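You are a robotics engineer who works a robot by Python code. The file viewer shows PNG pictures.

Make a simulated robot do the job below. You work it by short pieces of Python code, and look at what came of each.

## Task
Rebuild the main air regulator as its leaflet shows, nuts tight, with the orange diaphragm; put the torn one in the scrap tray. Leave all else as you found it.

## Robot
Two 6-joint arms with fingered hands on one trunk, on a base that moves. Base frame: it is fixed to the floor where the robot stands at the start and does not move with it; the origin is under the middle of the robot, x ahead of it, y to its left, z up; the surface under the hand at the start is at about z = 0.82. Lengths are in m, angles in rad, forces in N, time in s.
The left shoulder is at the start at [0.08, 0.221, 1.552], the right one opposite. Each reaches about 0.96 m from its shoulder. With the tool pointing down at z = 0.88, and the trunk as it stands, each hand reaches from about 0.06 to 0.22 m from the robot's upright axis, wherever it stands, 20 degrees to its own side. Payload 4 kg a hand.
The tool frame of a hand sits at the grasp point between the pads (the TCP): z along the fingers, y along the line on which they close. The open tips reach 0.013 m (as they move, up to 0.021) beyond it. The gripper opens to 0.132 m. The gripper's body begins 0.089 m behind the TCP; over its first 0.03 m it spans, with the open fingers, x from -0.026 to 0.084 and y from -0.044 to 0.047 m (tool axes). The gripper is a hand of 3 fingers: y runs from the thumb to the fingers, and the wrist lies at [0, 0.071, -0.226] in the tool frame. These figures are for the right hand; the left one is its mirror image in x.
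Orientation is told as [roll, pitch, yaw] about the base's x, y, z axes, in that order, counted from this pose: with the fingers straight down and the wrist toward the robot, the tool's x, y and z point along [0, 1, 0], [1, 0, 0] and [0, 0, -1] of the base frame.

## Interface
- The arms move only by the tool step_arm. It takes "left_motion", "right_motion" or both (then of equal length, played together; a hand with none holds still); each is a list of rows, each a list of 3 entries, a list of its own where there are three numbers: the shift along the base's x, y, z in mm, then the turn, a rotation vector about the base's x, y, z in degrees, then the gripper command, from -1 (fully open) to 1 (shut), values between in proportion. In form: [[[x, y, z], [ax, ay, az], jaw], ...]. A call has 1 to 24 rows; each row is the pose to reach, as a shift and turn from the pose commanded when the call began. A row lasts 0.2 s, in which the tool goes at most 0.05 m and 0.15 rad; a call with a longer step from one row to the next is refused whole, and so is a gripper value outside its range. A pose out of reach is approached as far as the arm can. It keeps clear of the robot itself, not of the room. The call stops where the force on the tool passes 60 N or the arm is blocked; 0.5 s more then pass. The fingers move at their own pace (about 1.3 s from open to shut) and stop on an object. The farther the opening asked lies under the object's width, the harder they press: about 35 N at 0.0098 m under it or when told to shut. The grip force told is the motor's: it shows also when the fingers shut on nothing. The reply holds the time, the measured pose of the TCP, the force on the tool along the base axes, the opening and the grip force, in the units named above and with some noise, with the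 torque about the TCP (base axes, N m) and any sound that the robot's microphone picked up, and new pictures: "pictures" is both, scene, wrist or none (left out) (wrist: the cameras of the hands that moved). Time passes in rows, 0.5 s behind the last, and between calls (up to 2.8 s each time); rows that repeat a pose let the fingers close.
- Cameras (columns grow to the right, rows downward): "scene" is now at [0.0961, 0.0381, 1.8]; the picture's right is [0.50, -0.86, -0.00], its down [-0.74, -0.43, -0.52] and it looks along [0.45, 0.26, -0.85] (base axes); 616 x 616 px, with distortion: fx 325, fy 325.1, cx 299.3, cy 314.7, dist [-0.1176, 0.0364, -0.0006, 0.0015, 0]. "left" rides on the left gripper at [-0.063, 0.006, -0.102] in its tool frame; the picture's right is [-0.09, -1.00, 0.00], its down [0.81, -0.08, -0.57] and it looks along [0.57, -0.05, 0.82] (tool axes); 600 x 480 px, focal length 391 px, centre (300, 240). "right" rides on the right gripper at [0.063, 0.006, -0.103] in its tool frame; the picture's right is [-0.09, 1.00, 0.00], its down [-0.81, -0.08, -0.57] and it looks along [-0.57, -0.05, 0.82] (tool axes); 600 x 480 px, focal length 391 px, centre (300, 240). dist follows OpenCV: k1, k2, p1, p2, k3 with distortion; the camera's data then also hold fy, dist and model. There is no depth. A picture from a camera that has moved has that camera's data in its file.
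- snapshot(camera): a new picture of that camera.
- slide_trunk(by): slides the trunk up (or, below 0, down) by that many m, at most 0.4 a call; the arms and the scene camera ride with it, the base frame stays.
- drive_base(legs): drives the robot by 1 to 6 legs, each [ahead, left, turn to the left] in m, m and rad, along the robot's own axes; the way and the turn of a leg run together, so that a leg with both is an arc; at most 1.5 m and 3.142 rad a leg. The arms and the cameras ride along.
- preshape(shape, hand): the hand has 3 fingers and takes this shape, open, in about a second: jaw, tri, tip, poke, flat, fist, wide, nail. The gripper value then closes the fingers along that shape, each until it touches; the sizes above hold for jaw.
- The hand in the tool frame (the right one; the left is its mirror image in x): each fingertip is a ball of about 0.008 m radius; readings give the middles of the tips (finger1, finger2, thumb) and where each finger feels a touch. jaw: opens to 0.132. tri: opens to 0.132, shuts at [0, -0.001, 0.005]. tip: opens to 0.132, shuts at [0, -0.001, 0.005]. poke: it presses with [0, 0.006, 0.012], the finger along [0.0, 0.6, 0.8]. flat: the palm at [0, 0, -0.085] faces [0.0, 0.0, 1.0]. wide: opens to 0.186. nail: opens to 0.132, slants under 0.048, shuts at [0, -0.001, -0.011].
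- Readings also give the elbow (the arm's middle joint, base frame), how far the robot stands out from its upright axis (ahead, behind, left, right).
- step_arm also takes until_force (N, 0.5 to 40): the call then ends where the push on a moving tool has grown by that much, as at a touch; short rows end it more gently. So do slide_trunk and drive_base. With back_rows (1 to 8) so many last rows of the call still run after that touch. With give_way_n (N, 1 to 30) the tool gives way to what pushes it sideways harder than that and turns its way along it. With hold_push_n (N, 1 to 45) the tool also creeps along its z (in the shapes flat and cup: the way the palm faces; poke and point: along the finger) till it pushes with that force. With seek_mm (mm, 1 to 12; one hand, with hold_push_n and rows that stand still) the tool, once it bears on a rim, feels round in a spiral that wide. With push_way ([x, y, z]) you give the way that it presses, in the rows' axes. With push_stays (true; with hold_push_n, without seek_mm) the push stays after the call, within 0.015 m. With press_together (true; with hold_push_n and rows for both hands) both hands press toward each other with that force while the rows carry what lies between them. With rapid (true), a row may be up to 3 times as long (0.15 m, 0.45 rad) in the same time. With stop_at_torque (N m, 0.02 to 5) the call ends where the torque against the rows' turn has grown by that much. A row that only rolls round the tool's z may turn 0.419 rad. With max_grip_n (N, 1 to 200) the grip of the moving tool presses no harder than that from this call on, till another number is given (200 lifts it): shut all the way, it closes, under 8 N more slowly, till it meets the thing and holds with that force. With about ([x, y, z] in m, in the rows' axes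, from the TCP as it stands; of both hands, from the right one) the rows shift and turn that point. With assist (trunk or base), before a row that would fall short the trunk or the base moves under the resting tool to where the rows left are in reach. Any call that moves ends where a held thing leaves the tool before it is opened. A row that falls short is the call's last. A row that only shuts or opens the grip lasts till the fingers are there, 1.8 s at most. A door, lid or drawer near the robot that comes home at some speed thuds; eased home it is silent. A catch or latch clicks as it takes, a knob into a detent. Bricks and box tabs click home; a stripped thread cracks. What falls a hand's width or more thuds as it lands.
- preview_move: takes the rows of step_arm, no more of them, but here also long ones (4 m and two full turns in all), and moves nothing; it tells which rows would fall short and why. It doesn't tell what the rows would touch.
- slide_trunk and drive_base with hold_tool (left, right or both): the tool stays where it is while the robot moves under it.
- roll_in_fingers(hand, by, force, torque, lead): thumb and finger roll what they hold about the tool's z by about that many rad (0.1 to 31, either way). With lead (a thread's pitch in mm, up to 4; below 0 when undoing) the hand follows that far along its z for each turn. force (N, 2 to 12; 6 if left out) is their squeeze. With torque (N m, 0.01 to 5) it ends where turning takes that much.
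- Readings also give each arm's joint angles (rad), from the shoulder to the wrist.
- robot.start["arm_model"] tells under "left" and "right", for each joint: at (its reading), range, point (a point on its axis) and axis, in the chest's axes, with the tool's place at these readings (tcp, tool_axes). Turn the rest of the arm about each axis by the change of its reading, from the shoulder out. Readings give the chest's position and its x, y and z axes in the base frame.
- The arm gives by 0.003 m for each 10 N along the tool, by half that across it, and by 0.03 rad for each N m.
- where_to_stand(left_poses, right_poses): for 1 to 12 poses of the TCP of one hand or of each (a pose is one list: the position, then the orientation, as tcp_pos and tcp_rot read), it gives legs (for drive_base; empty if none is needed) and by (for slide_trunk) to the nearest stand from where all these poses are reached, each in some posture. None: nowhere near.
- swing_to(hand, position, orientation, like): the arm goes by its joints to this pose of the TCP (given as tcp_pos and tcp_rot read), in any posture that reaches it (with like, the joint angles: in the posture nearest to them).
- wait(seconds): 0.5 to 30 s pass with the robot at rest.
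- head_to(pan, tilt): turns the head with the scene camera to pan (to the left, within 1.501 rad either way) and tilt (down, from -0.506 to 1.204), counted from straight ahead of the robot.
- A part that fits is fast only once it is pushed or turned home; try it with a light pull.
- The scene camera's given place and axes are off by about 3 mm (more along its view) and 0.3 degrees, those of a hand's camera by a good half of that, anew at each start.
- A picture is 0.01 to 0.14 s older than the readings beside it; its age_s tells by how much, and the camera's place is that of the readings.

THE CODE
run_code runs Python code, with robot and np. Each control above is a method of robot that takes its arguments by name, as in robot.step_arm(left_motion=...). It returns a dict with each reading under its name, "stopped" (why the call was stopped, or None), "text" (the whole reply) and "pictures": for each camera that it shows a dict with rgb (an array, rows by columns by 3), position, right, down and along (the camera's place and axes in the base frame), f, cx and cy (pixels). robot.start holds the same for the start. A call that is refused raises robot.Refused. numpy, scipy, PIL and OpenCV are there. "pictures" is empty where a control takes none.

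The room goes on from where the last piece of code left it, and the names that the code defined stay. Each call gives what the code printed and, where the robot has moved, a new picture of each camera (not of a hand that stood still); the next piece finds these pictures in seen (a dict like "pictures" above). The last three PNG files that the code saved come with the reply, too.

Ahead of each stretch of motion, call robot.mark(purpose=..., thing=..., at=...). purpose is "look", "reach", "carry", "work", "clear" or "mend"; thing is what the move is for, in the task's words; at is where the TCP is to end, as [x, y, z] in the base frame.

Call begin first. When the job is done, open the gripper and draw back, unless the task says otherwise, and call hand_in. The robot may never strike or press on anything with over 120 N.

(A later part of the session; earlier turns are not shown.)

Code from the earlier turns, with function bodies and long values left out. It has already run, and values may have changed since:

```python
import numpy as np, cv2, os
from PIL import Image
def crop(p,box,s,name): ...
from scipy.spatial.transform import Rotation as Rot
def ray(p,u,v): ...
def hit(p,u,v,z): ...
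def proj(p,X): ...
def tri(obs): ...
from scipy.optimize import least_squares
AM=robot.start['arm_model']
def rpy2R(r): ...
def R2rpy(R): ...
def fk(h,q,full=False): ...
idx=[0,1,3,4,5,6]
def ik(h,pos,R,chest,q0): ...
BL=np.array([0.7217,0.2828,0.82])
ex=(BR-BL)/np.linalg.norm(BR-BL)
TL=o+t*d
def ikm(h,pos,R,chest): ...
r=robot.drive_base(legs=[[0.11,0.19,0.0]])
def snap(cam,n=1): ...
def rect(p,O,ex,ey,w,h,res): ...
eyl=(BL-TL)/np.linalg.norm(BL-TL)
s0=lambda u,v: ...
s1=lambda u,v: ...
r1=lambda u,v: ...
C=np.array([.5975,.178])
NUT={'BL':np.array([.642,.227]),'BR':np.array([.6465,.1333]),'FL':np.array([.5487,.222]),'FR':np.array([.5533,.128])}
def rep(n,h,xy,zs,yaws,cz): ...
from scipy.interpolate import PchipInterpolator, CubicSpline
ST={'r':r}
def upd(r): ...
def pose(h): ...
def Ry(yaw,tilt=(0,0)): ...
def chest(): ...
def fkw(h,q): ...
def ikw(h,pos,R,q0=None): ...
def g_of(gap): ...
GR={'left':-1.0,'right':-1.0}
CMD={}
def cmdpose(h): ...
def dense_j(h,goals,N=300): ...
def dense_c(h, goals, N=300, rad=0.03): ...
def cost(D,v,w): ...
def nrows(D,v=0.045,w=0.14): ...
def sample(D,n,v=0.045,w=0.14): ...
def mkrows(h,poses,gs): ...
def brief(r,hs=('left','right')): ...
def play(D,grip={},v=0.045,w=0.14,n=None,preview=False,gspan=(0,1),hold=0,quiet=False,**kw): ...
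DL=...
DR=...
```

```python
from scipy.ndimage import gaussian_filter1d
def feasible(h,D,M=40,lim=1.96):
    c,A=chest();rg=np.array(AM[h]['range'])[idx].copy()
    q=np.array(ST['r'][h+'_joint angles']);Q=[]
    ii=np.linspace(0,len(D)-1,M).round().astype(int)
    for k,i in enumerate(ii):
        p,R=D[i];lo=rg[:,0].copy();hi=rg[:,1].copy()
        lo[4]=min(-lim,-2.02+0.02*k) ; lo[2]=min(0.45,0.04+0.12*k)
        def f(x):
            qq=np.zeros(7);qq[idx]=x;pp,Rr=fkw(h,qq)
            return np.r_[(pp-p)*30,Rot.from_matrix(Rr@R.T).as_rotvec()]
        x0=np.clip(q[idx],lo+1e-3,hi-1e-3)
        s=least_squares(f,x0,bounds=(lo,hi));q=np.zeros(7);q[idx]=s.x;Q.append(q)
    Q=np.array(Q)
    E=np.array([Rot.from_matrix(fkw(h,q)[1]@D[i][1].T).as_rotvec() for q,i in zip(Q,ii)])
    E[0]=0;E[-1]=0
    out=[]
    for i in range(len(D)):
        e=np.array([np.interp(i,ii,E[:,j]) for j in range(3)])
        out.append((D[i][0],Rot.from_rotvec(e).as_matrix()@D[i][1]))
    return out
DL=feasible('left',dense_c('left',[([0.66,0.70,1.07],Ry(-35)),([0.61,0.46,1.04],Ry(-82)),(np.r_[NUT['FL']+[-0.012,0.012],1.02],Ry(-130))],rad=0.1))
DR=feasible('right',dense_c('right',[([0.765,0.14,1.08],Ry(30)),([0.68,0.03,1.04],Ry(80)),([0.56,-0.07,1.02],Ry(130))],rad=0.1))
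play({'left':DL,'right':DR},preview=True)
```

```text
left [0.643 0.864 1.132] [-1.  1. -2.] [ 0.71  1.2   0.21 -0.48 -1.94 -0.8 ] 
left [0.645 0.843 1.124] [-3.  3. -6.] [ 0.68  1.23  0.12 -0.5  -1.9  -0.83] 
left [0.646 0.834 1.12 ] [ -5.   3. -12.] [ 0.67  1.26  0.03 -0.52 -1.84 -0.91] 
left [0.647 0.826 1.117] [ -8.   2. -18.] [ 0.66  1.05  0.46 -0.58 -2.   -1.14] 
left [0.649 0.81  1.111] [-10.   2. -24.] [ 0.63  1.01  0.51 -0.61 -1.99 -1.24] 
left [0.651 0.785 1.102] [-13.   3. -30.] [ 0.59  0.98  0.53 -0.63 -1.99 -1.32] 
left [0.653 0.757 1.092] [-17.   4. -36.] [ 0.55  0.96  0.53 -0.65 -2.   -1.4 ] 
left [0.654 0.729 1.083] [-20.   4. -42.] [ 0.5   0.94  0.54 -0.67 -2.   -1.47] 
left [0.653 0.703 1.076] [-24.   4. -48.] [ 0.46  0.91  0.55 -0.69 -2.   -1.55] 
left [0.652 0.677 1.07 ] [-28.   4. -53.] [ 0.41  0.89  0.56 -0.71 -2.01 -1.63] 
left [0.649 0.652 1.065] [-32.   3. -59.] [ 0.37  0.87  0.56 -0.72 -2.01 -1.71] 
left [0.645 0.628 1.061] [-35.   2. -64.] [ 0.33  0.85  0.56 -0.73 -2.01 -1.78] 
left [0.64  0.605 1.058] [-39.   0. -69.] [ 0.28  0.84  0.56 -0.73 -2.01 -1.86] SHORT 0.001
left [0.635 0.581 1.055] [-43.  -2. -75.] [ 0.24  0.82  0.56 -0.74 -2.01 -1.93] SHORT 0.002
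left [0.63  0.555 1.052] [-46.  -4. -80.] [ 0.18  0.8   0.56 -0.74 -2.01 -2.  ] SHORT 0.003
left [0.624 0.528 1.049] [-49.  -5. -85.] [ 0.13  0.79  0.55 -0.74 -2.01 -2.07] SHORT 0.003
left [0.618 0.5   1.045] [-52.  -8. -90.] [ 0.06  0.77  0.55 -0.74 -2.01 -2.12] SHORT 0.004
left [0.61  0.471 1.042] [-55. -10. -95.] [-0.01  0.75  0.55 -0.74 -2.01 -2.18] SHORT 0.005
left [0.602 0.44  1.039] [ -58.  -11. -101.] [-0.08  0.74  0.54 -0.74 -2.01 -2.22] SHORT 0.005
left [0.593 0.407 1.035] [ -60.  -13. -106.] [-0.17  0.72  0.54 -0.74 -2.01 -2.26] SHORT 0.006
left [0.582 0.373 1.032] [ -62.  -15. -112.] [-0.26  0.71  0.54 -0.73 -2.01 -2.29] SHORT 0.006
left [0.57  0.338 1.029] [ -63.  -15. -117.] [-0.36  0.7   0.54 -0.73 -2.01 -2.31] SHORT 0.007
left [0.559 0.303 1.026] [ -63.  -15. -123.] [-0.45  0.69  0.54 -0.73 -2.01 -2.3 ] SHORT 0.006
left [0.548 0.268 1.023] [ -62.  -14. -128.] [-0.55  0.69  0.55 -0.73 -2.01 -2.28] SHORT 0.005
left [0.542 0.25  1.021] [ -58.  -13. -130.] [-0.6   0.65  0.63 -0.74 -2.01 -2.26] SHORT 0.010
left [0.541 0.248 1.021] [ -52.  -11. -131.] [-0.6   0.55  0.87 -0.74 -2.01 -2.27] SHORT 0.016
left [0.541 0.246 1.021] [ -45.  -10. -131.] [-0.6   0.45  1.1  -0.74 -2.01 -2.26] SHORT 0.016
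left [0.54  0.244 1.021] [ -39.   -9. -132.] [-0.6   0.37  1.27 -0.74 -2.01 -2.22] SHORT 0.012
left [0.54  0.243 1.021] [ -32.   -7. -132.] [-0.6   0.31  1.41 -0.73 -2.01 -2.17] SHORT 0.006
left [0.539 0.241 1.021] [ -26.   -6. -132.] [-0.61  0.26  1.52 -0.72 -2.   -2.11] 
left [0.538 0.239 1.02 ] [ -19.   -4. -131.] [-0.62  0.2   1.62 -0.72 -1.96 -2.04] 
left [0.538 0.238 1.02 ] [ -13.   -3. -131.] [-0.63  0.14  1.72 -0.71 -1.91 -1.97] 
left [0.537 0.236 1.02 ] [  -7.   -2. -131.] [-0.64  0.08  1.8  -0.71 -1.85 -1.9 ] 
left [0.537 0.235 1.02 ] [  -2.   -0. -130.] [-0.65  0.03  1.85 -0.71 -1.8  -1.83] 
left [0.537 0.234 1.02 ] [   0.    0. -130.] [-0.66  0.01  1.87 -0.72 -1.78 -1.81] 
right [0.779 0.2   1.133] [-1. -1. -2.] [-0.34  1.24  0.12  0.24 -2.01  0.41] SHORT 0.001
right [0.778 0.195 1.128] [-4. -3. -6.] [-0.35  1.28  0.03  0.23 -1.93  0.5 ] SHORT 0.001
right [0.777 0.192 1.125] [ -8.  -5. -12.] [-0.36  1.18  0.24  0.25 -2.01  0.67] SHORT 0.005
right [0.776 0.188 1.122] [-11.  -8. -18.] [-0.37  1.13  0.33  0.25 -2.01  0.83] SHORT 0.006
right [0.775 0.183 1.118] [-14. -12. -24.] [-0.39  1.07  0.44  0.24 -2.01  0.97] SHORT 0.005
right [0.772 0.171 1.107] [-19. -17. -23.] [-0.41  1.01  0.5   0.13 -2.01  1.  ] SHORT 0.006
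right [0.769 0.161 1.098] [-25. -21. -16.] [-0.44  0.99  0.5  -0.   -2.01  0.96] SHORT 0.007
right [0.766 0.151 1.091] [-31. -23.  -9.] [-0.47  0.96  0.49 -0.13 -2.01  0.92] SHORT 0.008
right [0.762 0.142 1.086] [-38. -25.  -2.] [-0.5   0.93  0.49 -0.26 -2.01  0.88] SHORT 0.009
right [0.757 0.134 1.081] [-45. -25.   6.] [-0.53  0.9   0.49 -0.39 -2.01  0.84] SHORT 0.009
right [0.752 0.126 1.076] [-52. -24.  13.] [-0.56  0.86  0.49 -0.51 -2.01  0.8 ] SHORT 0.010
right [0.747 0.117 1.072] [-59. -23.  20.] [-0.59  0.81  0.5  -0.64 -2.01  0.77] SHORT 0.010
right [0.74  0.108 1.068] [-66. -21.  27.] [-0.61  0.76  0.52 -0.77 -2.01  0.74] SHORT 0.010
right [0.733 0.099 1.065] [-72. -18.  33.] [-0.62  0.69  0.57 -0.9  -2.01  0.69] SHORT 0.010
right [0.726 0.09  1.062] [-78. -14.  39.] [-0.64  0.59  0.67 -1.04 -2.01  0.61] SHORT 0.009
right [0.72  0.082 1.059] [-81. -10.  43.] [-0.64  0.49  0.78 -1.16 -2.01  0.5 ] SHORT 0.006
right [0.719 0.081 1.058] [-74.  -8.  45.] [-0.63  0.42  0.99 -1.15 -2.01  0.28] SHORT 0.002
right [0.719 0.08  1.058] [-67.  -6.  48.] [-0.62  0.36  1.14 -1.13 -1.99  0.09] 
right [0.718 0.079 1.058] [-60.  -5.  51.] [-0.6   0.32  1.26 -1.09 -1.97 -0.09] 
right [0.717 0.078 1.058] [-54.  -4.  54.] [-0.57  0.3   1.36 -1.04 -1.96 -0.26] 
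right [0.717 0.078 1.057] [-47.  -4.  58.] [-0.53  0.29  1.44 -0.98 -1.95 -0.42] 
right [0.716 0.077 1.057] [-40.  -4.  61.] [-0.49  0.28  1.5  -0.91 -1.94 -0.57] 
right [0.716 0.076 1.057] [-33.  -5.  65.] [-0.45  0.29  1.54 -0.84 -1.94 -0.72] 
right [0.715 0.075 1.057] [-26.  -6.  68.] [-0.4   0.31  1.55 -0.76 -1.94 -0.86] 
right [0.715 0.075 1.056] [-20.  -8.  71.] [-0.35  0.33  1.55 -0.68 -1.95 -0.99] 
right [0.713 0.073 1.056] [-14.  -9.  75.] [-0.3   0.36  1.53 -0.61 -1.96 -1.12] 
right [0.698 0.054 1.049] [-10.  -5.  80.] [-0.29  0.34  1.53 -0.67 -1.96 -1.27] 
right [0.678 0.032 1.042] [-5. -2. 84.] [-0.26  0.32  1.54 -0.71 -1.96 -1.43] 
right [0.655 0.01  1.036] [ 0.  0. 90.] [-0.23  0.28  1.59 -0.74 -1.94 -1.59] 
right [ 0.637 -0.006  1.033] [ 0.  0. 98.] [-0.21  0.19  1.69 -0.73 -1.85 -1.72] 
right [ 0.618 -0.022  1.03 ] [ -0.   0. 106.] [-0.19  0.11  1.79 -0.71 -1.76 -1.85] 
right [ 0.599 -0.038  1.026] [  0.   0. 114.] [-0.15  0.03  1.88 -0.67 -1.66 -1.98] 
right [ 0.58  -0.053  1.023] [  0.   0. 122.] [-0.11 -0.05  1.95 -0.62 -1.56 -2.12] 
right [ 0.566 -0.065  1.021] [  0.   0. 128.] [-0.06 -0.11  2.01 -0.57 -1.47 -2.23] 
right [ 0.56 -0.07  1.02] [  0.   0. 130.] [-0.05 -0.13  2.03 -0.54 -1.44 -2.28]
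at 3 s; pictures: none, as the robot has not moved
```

```python
def dense_q(h,vias,goal,N=300):
    p0,R0_=cmdpose(h);q=np.array(ST['r'][h+'_joint angles']);Q=[q]
    for v in list(vias)+[goal]:
        if len(v)==2:
            q,e=ikw(h,v[0],v[1])
            if e>1e-3: print('IK short',h,v[0],e)
        else:
            q=np.zeros(7);q[idx]=v
        Q.append(q)
    Q=np.array(Q);dd=np.r_[0,np.cumsum(np.linalg.norm(np.diff(Q,axis=0)*[3,3,0,2,1,1,1],axis=1)+1e-6)];dd/=dd[-1]
    sp=CubicSpline(dd,Q,bc_type='natural');pm,Rm=fkw(h,Q[0]);dp=p0-pm;dr=Rot.from_matrix(R0_@Rm.T).as_rotvec()
    out=[]
    for s in np.linspace(0,1,N):
        p,R=fkw(h,sp(s));w=max(0,1-s/dd[1]);out.append((p+w*dp,Rot.from_rotvec(w*dr).as_matrix()@R))
    out[-1]=(np.array(goal[0],float),goal[1])
    return out
DL=dense_q('left',[[0.25,0.50,1.25,-0.57,-1.93,-1.17]],(np.r_[NUT['FL']+[-0.014,0.016],1.02],Ry(-130)))
DR=dense_q('right',[[-0.33,0.52,1.27,-0.15,-1.92,-0.70]],([0.56,-0.07,1.02],Ry(130)))
play({'left':DL,'right':DR},preview=True)
```

```text
left [0.649 0.866 1.129] [ 0. -0. -2.] [ 0.71  1.19  0.21 -0.47 -1.92 -0.78] 
left [0.666 0.844 1.113] [ 1. -2. -6.] [ 0.67  1.26  0.03 -0.46 -1.79 -0.75] 
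left [0.684 0.812 1.094] [  1.  -3. -11.] [ 0.61  0.96  0.59 -0.5  -1.97 -0.9 ] 
left [0.698 0.776 1.078] [  2.  -4. -17.] [ 0.55  0.86  0.74 -0.52 -1.97 -0.94] 
left [0.709 0.738 1.063] [  3.  -5. -23.] [ 0.49  0.77  0.87 -0.53 -1.96 -0.99] 
left [0.715 0.699 1.052] [  4.  -6. -29.] [ 0.43  0.69  0.99 -0.54 -1.96 -1.04] 
left [0.718 0.658 1.043] [  5.  -7. -36.] [ 0.36  0.61  1.1  -0.55 -1.95 -1.09] 
left [0.718 0.617 1.035] [  5.  -7. -42.] [ 0.29  0.54  1.2  -0.56 -1.94 -1.14] 
left [0.715 0.576 1.029] [  6.  -7. -49.] [ 0.22  0.47  1.29 -0.58 -1.92 -1.19] 
left [0.71  0.535 1.025] [  6.  -7. -56.] [ 0.14  0.42  1.36 -0.59 -1.91 -1.25] 
left [0.701 0.494 1.021] [  6.  -7. -64.] [ 0.07  0.36  1.43 -0.6  -1.9  -1.3 ] 
left [0.69  0.455 1.019] [  6.  -6. -71.] [-0.01  0.31  1.5  -0.61 -1.89 -1.36] 
left [0.677 0.419 1.017] [  5.  -6. -78.] [-0.09  0.27  1.55 -0.63 -1.87 -1.41] 
left [0.661 0.385 1.016] [  5.  -5. -86.] [-0.17  0.23  1.61 -0.64 -1.86 -1.47] 
left [0.643 0.353 1.015] [  4.  -4. -93.] [-0.25  0.19  1.66 -0.65 -1.85 -1.53] 
left [0.624 0.325 1.015] [   4.   -4. -100.] [-0.33  0.15  1.71 -0.66 -1.83 -1.58] 
left [0.603 0.299 1.015] [   3.   -3. -108.] [-0.41  0.11  1.75 -0.68 -1.82 -1.64] 
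left [0.582 0.276 1.016] [   2.   -2. -115.] [-0.49  0.07  1.8  -0.69 -1.81 -1.7 ] 
left [0.559 0.256 1.018] [   1.   -1. -122.] [-0.57  0.04  1.84 -0.7  -1.8  -1.75] 
left [0.542 0.243 1.019] [   0.   -0. -128.] [-0.63  0.01  1.87 -0.71 -1.79 -1.79] 
left [0.535 0.238 1.02 ] [  -0.    0. -130.] [-0.65  0.    1.89 -0.72 -1.78 -1.81] 
right [0.784 0.206 1.13 ] [ 1. -1.  2.] [-0.34  1.23  0.15  0.23 -2.01  0.34] SHORT 0.004
right [0.791 0.212 1.118] [ 2. -4.  6.] [-0.35  1.19  0.21  0.19 -1.98  0.25] SHORT 0.004
right [0.798 0.218 1.104] [ 4. -8. 12.] [-0.36  1.17  0.21  0.14 -1.92  0.13] 
right [0.8   0.222 1.092] [  5. -13.  18.] [-0.36  1.02  0.49  0.1  -1.98  0.03] 
right [0.798 0.224 1.082] [  5. -17.  24.] [-0.36  0.91  0.67  0.05 -1.99 -0.09] 
right [0.793 0.222 1.073] [  5. -21.  31.] [-0.36  0.82  0.83  0.01 -1.99 -0.22] 
right [0.784 0.216 1.065] [  4. -24.  38.] [-0.36  0.72  0.97 -0.04 -1.98 -0.35] 
right [0.773 0.207 1.059] [  2. -27.  46.] [-0.35  0.64  1.1  -0.09 -1.96 -0.49] 
right [0.76  0.194 1.053] [ -1. -29.  54.] [-0.34  0.56  1.22 -0.13 -1.93 -0.63] 
right [0.746 0.178 1.047] [ -4. -29.  62.] [-0.32  0.48  1.33 -0.17 -1.9  -0.78] 
right [0.731 0.16  1.04 ] [ -7. -29.  71.] [-0.3   0.41  1.42 -0.22 -1.86 -0.94] 
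right [0.715 0.139 1.034] [ -9. -28.  79.] [-0.27  0.34  1.51 -0.26 -1.82 -1.09] 
right [0.697 0.116 1.029] [-11. -26.  87.] [-0.25  0.27  1.58 -0.29 -1.77 -1.24] 
right [0.679 0.092 1.024] [-12. -23.  95.] [-0.22  0.21  1.66 -0.33 -1.73 -1.4 ] 
right [0.66  0.067 1.019] [-13. -19. 102.] [-0.19  0.15  1.73 -0.37 -1.68 -1.55] 
right [0.641 0.04  1.016] [-12. -15. 108.] [-0.16  0.09  1.79 -0.41 -1.63 -1.7 ] 
right [0.621 0.013 1.014] [-10. -11. 114.] [-0.13  0.03  1.85 -0.44 -1.58 -1.84] 
right [ 0.601 -0.014  1.014] [ -8.  -7. 119.] [-0.1  -0.02  1.91 -0.47 -1.54 -1.99] 
right [ 0.581 -0.041  1.016] [ -4.  -4. 125.] [-0.08 -0.08  1.97 -0.51 -1.49 -2.13] 
right [ 0.566 -0.062  1.018] [ -1.  -1. 128.] [-0.05 -0.12  2.01 -0.53 -1.46 -2.24] 
right [ 0.56 -0.07  1.02] [  0.   0. 130.] [-0.05 -0.13  2.03 -0.54 -1.44 -2.28] 
right hand would fall short: row 4, 5, 6, 7, 8, 9, 10, 11, 12, 13, 14, 15, 16, 17, 18, 19, 20, 21 (row 4: joint 5 at its end (1 is at the shoulder); short by 0.012 m and 0.14 rad; another posture of the arm reaches the last pose; with assist the robot looks for a place from which the rows are in reach)
left fingertips at the last pose, as now bent (base frame): [[0.475, 0.187, 1.017], [0.493, 0.172, 1.017], [0.58, 0.294, 1.018]]
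right fingertips at the last pose, as now bent (base frame): [[0.499, -0.022, 1.018], [0.517, -0.007, 1.018], [0.604, -0.129, 1.018]]
at 3 s; pictures: scene
```

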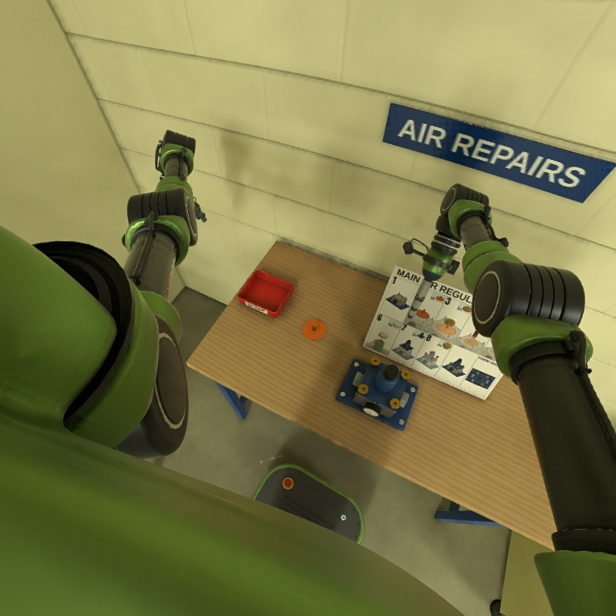

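```python
nl=np.cross(eyl,ex);nl*=np.sign(nl[2]);print(nl)
q0=np.array(ST['r']['right_joint angles']);qv=np.zeros(7);qv[idx]=[-0.27,0.22,1.76,-0.25,-1.82,-1.05]
for s in np.linspace(0,1,11):
    p,R=fkw('right',q0+(qv-q0)*s)
    tips=[p+R@np.array(t) for t in ([0.02,.082,.013],[-0.02,.082,.013],[0,-.084,.013])]
    print(p.round(3),np.degrees(R2rpy(R)).round(0),'clear',round(min((t-BL)@nl for t in tips),3),'to knob',round(min(np.linalg.norm(t-np.r_[C,1.01]) for t in tips+[p]),3))
pv,Rv=p,R
print(pv+Rv@[.063,.006,-.103],Rv@[-.57,-.05,.82])
```

```text
[-0.8429 -0.0502  0.5357]
[0.776 0.201 1.137] [ 0. -0. -0.] clear 0.052 to knob 0.15
[0.794 0.204 1.115] [ 4. -6.  6.] clear 0.027 to knob 0.143
[0.806 0.205 1.096] [  6. -11.  12.] clear 0.009 to knob 0.143
[0.813 0.203 1.081] [  7. -17.  19.] clear 0.0 to knob 0.146
[0.812 0.2   1.07 ] [  7. -22.  26.] clear 0.001 to knob 0.15
[0.806 0.194 1.062] [  5. -26.  34.] clear 0.009 to knob 0.152
[0.795 0.186 1.058] [  2. -30.  43.] clear 0.026 to knob 0.153
[0.777 0.175 1.057] [ -2. -33.  52.] clear 0.049 to knob 0.151
[0.755 0.163 1.06 ] [ -7. -34.  62.] clear 0.078 to knob 0.148
[0.728 0.149 1.065] [-13. -34.  72.] clear 0.113 to knob 0.145
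[0.698 0.132 1.074] [-18. -32.  81.] clear 0.142 to knob 0.128
[0.6024 0.1093 1.1446] [ 0.825   0.1586 -0.5423]
at 3 s; pictures: none, as the robot has not moved
```

```python
robot.mark(purpose="reach",thing="front right nut",at=[0.56,-0.07,1.02])
r=upd(robot.preshape(shape='tip',hand='right'));brief(r,['right'])
GR['right']=g_of(0.042)
r=upd(robot.step_arm(right_motion=[[[0,0,0],[0,0,0],GR['right']]]));brief(r,['right'])
r=upd(robot.swing_to(hand='right',position=pv.round(4).tolist(),orientation=R2rpy(Rv).round(4).tolist(),like=qv.tolist()));brief(r,['right'])
CMD.clear()
R2=snap('right',3)
Image.fromarray(rect(R2,TL-0.01*ex-0.01*eyl,ex,eyl,0.44,0.32,0.0003)).save('a.png')
```

```text
t 3.6 stopped None chest z 1.5526
  right pos [0.7803, 0.2045, 1.135] rot [-0.1  0.3  0. ] F [-0.2, 0.0, -0.5] T [0.01, -0.02, 0.04] gap 0.1319 gf 0.0 
    tips [[0.0116, 0.0738, 0.0049], [-0.0122, 0.0736, 0.0047], [-0.0007, -0.0754, 0.004]] q [-0.34, 1.258, 0.0, 0.101, 0.241, -2.018, 0.372]
t 5.5 stopped None chest z 1.5526 left_mean force: [0.12, -0.12, 0.02] right_mean force: [0.06, 0.3, -0.1] right joints allow a turn about the tool's z of: [0.0, 0.0]
  right pos [0.7807, 0.2044, 1.135] rot [-0.1  0.3  0. ] F [-0.2, 0.7, -0.7] T [0.0, 0.01, 0.0] gap 0.0405 gf 0.1 
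    tips [[0.0123, 0.0276, 0.0047], [-0.0118, 0.0277, 0.0056], [-0.0009, -0.0277, 0.0041]] q [-0.34, 1.257, 0.0, 0.105, 0.241, -2.019, 0.372]
t 9.3 stopped None chest z 1.5519
  right pos [0.6987, 0.1328, 1.0739] rot [-17.4 -31.9  81.2] F [0.0, -0.1, -0.6] T [-0.01, -0.02, -0.03] gap 0.0412 gf 0.0 
    tips [[0.012, 0.0286, 0.0047], [-0.0124, 0.0289, 0.0056], [-0.0003, -0.03, 0.0041]] q [-0.267, 0.211, 0.0, 1.773, -0.248, -1.824, -1.051]
at 9 s; pictures: scene, right, a.png
```

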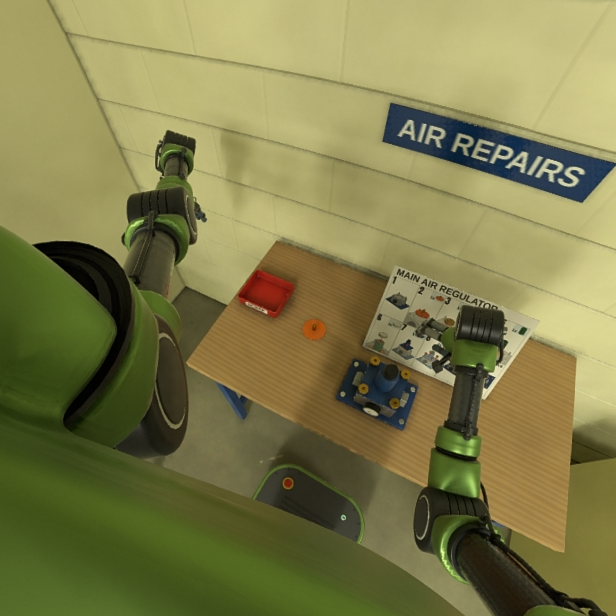

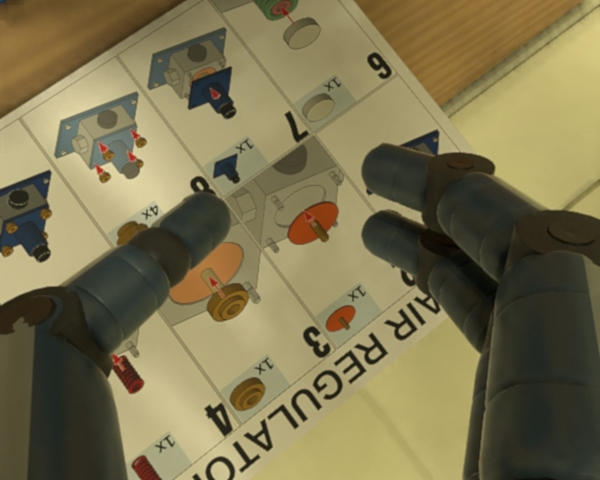

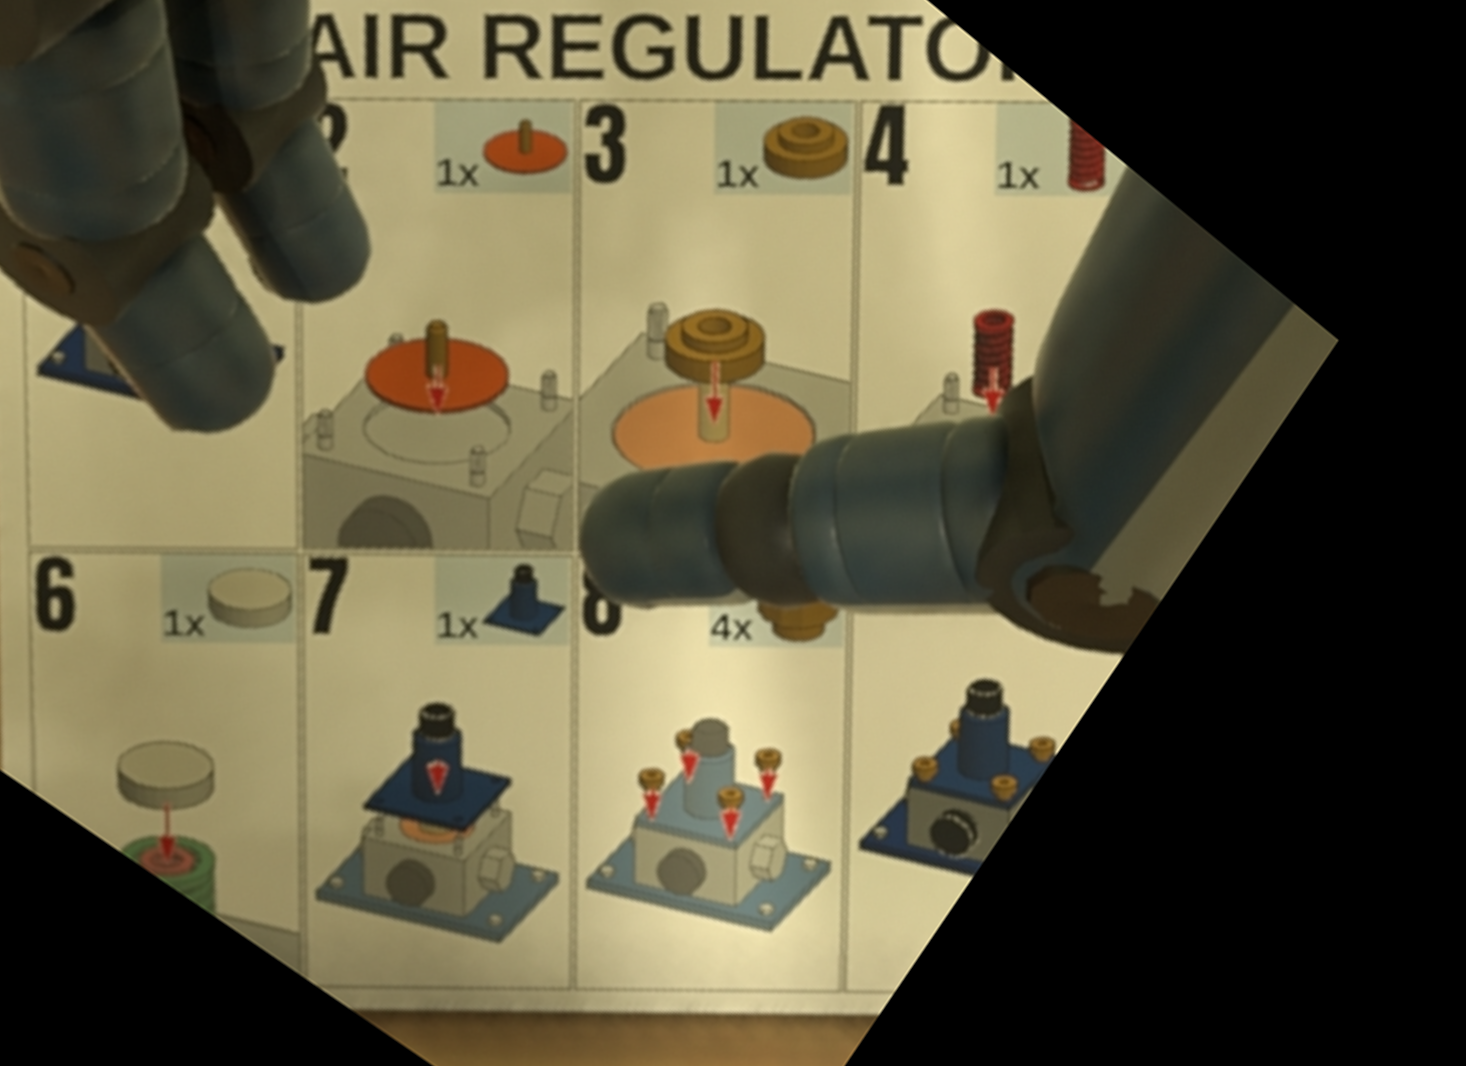

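```python
robot.mark(purpose="reach",thing="front left nut",at=[0.54,0.232,0.995])
r=upd(robot.preshape(shape='tip',hand='left'))
DL=dense_q('left',[[0.25,0.45,1.32,-0.57,-1.93,-1.17],[-0.40,0.07,1.80,-0.68,-1.84,-1.64]],(np.r_[NUT['FL']+[-0.008,0.010],0.995],Ry(-132)))
DR=dense_q('right',[],([0.54,-0.06,1.01],Ry(125)))
play({'left':DL,'right':DR},preview=True,grip={'left':g_of(0.05)},gspan=(0,0.6))
```

```text
left [0.649 0.867 1.129] [ 0. -0. -2.] [ 0.71  1.19  0.21 -0.47 -1.91 -0.78] SHORT 0.002
left [0.666 0.845 1.111] [ 1. -2. -6.] [ 0.67  1.25  0.04 -0.46 -1.77 -0.74] 
left [0.684 0.813 1.09 ] [  2.  -4. -11.] [ 0.61  0.95  0.59 -0.5  -1.95 -0.88] 
left [0.698 0.777 1.071] [  3.  -5. -17.] [ 0.55  0.84  0.75 -0.51 -1.95 -0.93] 
left [0.707 0.738 1.056] [  4.  -6. -23.] [ 0.49  0.74  0.9  -0.52 -1.94 -0.98] 
left [0.711 0.697 1.045] [  5.  -7. -30.] [ 0.43  0.65  1.03 -0.54 -1.93 -1.03] 
left [0.712 0.655 1.037] [  6.  -8. -36.] [ 0.36  0.57  1.15 -0.55 -1.93 -1.09] 
left [0.708 0.612 1.032] [  6.  -8. -43.] [ 0.29  0.49  1.26 -0.56 -1.93 -1.14] 
left [0.701 0.57  1.029] [  6.  -8. -49.] [ 0.21  0.42  1.37 -0.58 -1.93 -1.2 ] 
left [0.69  0.528 1.028] [  6.  -7. -56.] [ 0.14  0.35  1.46 -0.59 -1.93 -1.26] 
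left [0.677 0.488 1.027] [  6.  -7. -64.] [ 0.06  0.29  1.54 -0.61 -1.93 -1.32] 
left [0.661 0.449 1.027] [  6.  -6. -71.] [-0.03  0.24  1.62 -0.62 -1.93 -1.38] 
left [0.645 0.414 1.027] [  5.  -6. -79.] [-0.11  0.19  1.68 -0.64 -1.92 -1.44] 
left [0.628 0.382 1.026] [  4.  -5. -86.] [-0.19  0.15  1.73 -0.65 -1.91 -1.5 ] 
left [0.612 0.353 1.024] [  4.  -4. -94.] [-0.27  0.12  1.77 -0.66 -1.89 -1.56] 
left [0.597 0.326 1.02 ] [   3.   -3. -101.] [-0.35  0.09  1.79 -0.67 -1.86 -1.61] 
left [0.583 0.301 1.016] [   2.   -2. -109.] [-0.42  0.06  1.8  -0.68 -1.83 -1.65] 
left [0.569 0.277 1.009] [   2.   -2. -117.] [-0.5   0.04  1.81 -0.69 -1.79 -1.7 ] 
left [0.556 0.255 1.003] [   1.   -1. -124.] [-0.57  0.02  1.81 -0.7  -1.75 -1.74] 
left [0.545 0.238 0.997] [   0.   -0. -130.] [-0.63  0.01  1.8  -0.7  -1.71 -1.77] 
left [0.541 0.232 0.995] [   0.    0. -132.] [-0.65  0.01  1.8  -0.7  -1.7  -1.78] 
right [0.697 0.13  1.072] [-18. -31.  82.] [-0.27  0.22  1.75 -0.26 -1.81 -1.07] 
right [0.691 0.123 1.068] [-18. -30.  84.] [-0.26  0.2   1.76 -0.27 -1.8  -1.11] 
right [0.684 0.114 1.062] [-18. -28.  87.] [-0.25  0.18  1.78 -0.29 -1.78 -1.17] 
right [0.676 0.104 1.057] [-18. -27.  90.] [-0.24  0.16  1.8  -0.31 -1.76 -1.24] 
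right [0.669 0.094 1.052] [-18. -25.  92.] [-0.23  0.13  1.81 -0.33 -1.74 -1.3 ] 
right [0.661 0.085 1.047] [-18. -23.  95.] [-0.22  0.11  1.83 -0.35 -1.72 -1.36] 
right [0.652 0.075 1.042] [-18. -21.  97.] [-0.21  0.09  1.84 -0.37 -1.71 -1.42] 
right [0.644 0.065 1.038] [-17. -19. 100.] [-0.2   0.07  1.86 -0.39 -1.69 -1.48] 
right [0.636 0.055 1.034] [-16. -17. 102.] [-0.19  0.05  1.87 -0.4  -1.67 -1.53] 
right [0.627 0.044 1.03 ] [-16. -16. 104.] [-0.18  0.03  1.89 -0.42 -1.65 -1.59] 
right [0.619 0.034 1.026] [-15. -14. 106.] [-0.18  0.01  1.9  -0.44 -1.63 -1.65] 
right [0.61  0.024 1.023] [-13. -12. 108.] [-0.17 -0.02  1.92 -0.46 -1.62 -1.71] 
right [0.602 0.014 1.02 ] [-12. -10. 110.] [-0.16 -0.04  1.93 -0.48 -1.6  -1.76] 
right [0.593 0.003 1.018] [-11.  -9. 112.] [-0.15 -0.06  1.95 -0.49 -1.58 -1.82] 
right [ 0.584 -0.007  1.015] [ -9.  -7. 115.] [-0.14 -0.08  1.96 -0.51 -1.56 -1.87] 
right [ 0.575 -0.018  1.014] [ -8.  -5. 117.] [-0.13 -0.1   1.97 -0.53 -1.55 -1.93] 
right [ 0.567 -0.028  1.012] [ -6.  -4. 119.] [-0.12 -0.12  1.99 -0.54 -1.53 -1.98] 
right [ 0.558 -0.039  1.011] [ -4.  -3. 121.] [-0.11 -0.14  2.   -0.56 -1.51 -2.04] 
right [ 0.549 -0.049  1.01 ] [ -2.  -1. 123.] [-0.1  -0.16  2.02 -0.58 -1.5  -2.09] 
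right [ 0.543 -0.057  1.01 ] [ -1.  -0. 124.] [-0.1  -0.17  2.03 -0.59 -1.48 -2.13] 
right [ 0.54 -0.06  1.01] [  0.   0. 125.] [-0.09 -0.18  2.03 -0.6  -1.48 -2.15] 
every row is in reach
left fingertips at the last pose, as now bent (base frame): [[0.479, 0.183, 0.991], [0.497, 0.167, 0.991], [0.588, 0.285, 0.992]]
right fingertips at the last pose, as now bent (base frame): [[0.513, -0.044, 1.006], [0.532, -0.03, 1.006], [0.557, -0.085, 1.006]]
at 10 s; pictures: scene
```

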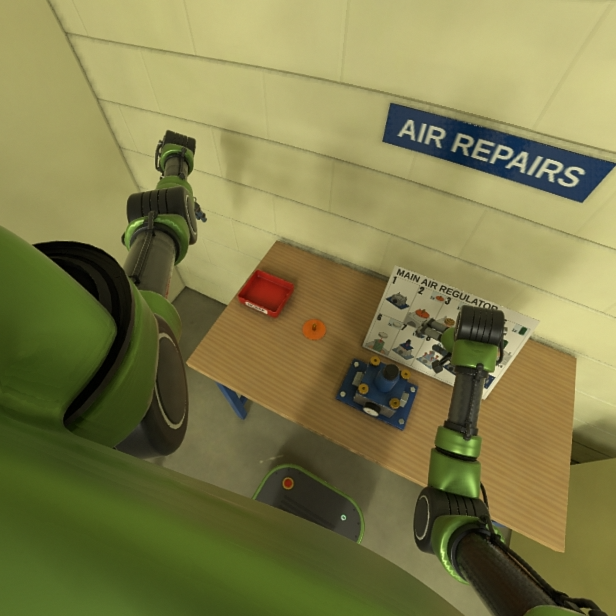

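```python
r=play({'left':DL,'right':DR},grip={'left':g_of(0.05)},gspan=(0,0.6))
L3=snap('left',3);R3=snap('right',3);S3=snap('scene',3)
def draw(p,pts=(),circ=(),box=None,s=2,name='a.png'):
    im=p['rgb'];box=box or (0,0,im.shape[1],im.shape[0])
    im=np.array(Image.fromarray(im).crop(box).resize((int((box[2]-box[0])*s),int((box[3]-box[1])*s)),Image.BICUBIC))
    T=lambda uv:((np.atleast_2d(uv)+.5-box[:2])*s-.5)
    for X in pts:
        u=T(proj(p,X))[0];cv2.drawMarker(im,(int(round(u[0])),int(round(u[1]))),(255,0,255),cv2.MARKER_CROSS,10,1)
    for X,rad in circ:
        a=np.linspace(0,2*np.pi,48,endpoint=False);Q=np.array(X)+rad*np.c_[np.cos(a),np.sin(a),0*a]
        for u in T(proj(p,Q)): cv2.circle(im,(int(round(u[0])),int(round(u[1]))),1,(0,255,255),-1)
    Image.fromarray(im).save(name)
draw(L3,[np.r_[v,.927] for v in NUT.values()],[(np.r_[v,.927],.014) for v in NUT.values()])
```

```text
t 15.6 stopped None chest z 1.5512 left joints allow a turn about the tool's z of: [1.222, -0.349] right joints allow a turn about the tool's z of: [0.698, -0.698]
  left pos [0.5379, 0.2298, 0.9971] rot [   0.1    0.1 -132. ] F [0.6, -0.6, -0.5] T [0.01, 0.0, 0.01] gap 0.0496 gf 0.1 
    tips [[-0.0122, 0.0328, 0.0055], [0.0121, 0.033, 0.0054], [0.0005, -0.0336, 0.0037]] q [-0.667, -0.005, 0.0, 1.819, -0.705, -1.71, -1.778]
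  right pos [0.5395, -0.0618, 1.0108] rot [ -0.1  -0.2 124.9] F [0.2, 0.3, 0.5] T [0.0, 0.0, 0.0] gap 0.0412 gf 0.1 
    tips [[0.012, 0.0286, 0.0047], [-0.0124, 0.0289, 0.0056], [-0.0003, -0.03, 0.0041]] q [-0.086, -0.185, 0.0, 2.044, -0.588, -1.48, -2.155]
at 16 s; pictures: scene, right, left, a.png
```

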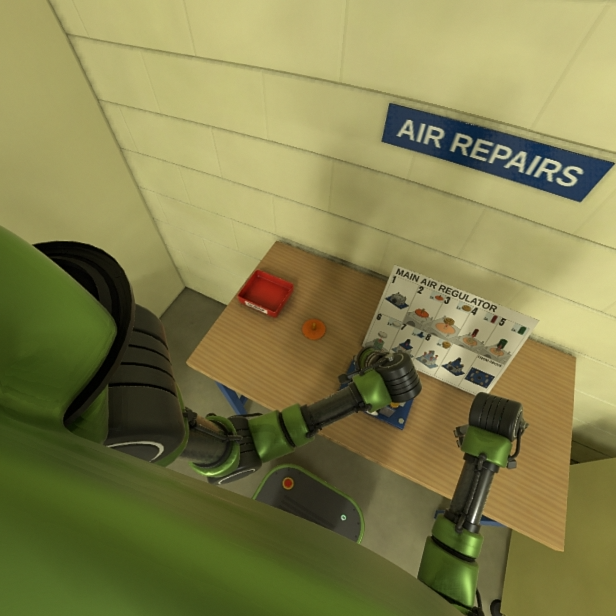

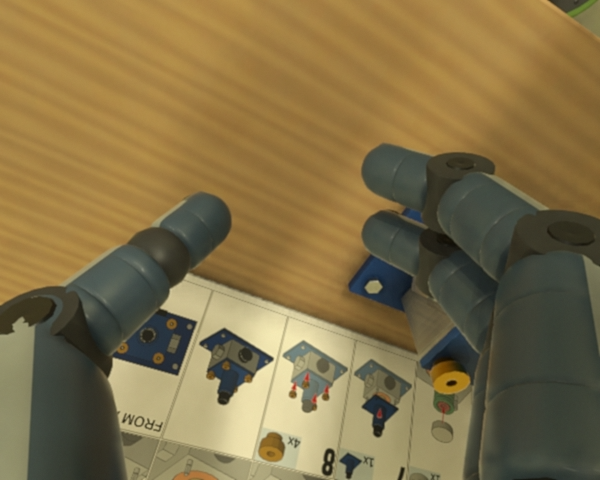

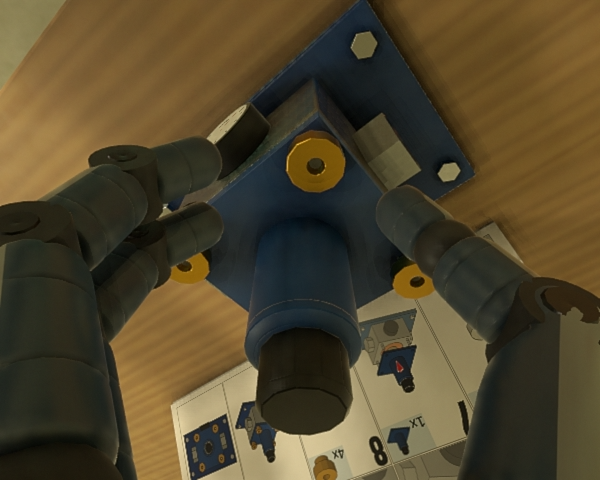

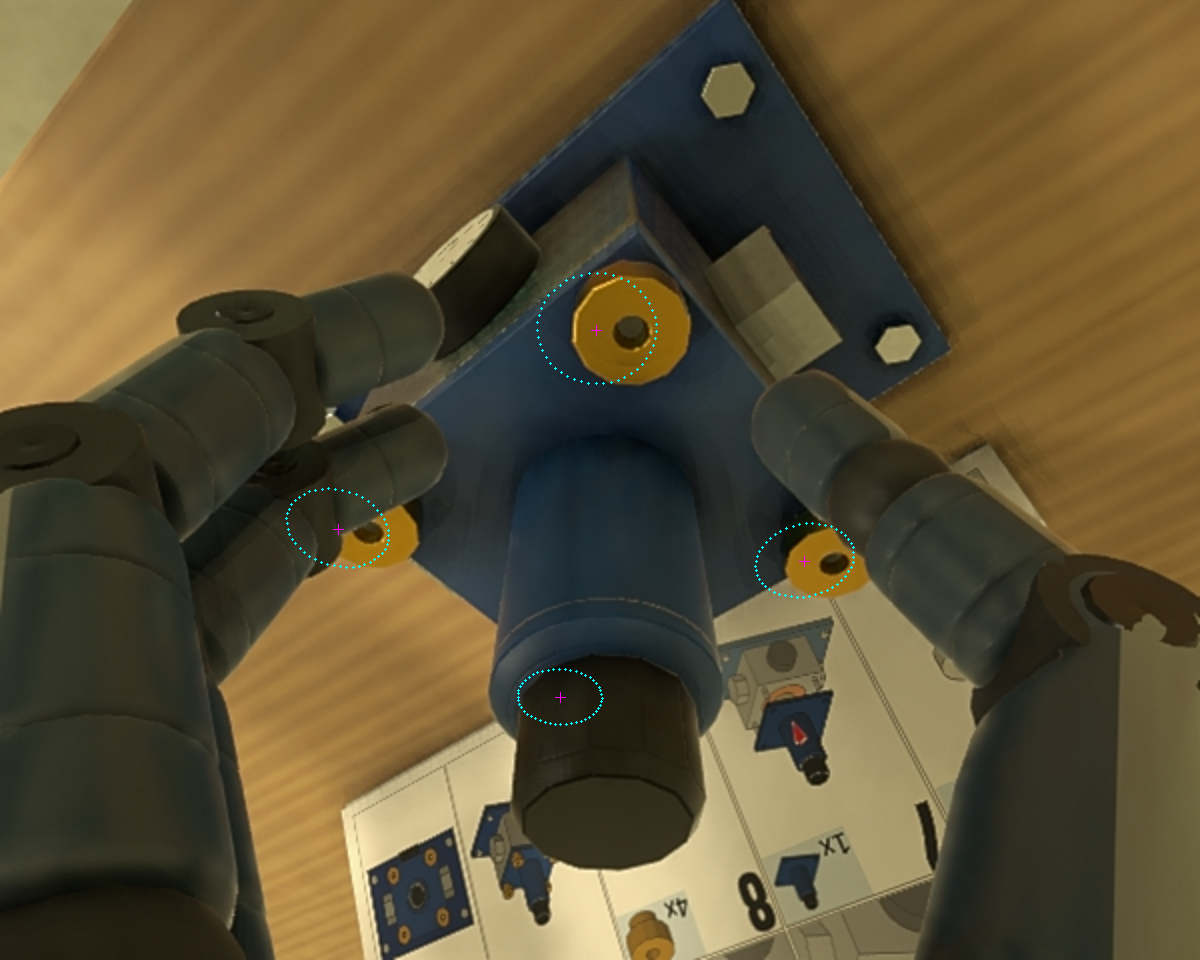

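```python
def drawtips(p,h,r,box,s,name):
    im=np.array(Image.fromarray(p['rgb']).crop(box).resize((int((box[2]-box[0])*s),int((box[3]-box[1])*s)),Image.BICUBIC))
    T=lambda uv:((np.atleast_2d(uv)+.5-box[:2])*s-.5)
    pos,R=np.array(r[h+'_tcp_pos']),rpy2R(r[h+'_tcp_rot'])
    for t in r[h+'_fingertips']:
        X=pos+R@t;d=X-p['position'];n=d/np.linalg.norm(d);a=np.cross(n,[0,0,1]);a/=np.linalg.norm(a);b=np.cross(n,a)
        for th in np.linspace(0,6.28,40):
            u=T(proj(p,X+0.008*(a*np.cos(th)+b*np.sin(th))))[0];cv2.circle(im,(int(u[0]),int(u[1])),1,(0,255,255),-1)
    Image.fromarray(im).save(name)
drawtips(L3,'left',r,(150,110,470,300),4,'a.png');drawtips(R3,'right',r,(150,110,470,300),4,'b.png')
crop(R3,(330,230,500,420),5,'c.png')
l3=lambda u,v:(L3,u/2-.25,v/2-.25)
print('BL',*tri([l3(834,563),r1(442,188)]))
print('FR',*tri([l3(369,532),r1(228,728)]))
print('BR',*tri([(R3,452,383),r1(626,670)]))
print('boltBR',*tri([(R3,373,287),r1(816,682)]))
print('knob',*tri([l3(610,822),r1(80,660)]))
for z in [.925,.927,.929]: print(z,hit(*l3(630,331),z),hit(*l3(834,563),z),hit(*l3(369,532),z))
```

```text
BL [0.6434 0.2322 0.9318] [[-3.7, 2.1], [-0.9, -3.7]]
FR [0.5578 0.1332 0.9303] [[-4.7, 3.0], [0.5, -3.4]]
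BR [0.6495 0.1355 0.9329] [[2.5, -0.4], [2.0, 1.0]]
boltBR [0.6601 0.0882 0.8406] [[2.3, -0.7], [1.7, 1.1]]
knob [0.6016 0.1829 1.0135] [[-6.5, 5.2], [0.4, -5.1]]
0.925 [0.5543 0.2278 0.925 ] [0.6496 0.2332 0.925 ] [0.5601 0.1327 0.925 ]
0.927 [0.5536 0.2283 0.927 ] [0.6477 0.2336 0.927 ] [0.5593 0.1342 0.927 ]
0.929 [0.5528 0.2287 0.929 ] [0.6459 0.234  0.929 ] [0.5584 0.1358 0.929 ]
at 16 s; pictures: a.png, b.png, c.png
```

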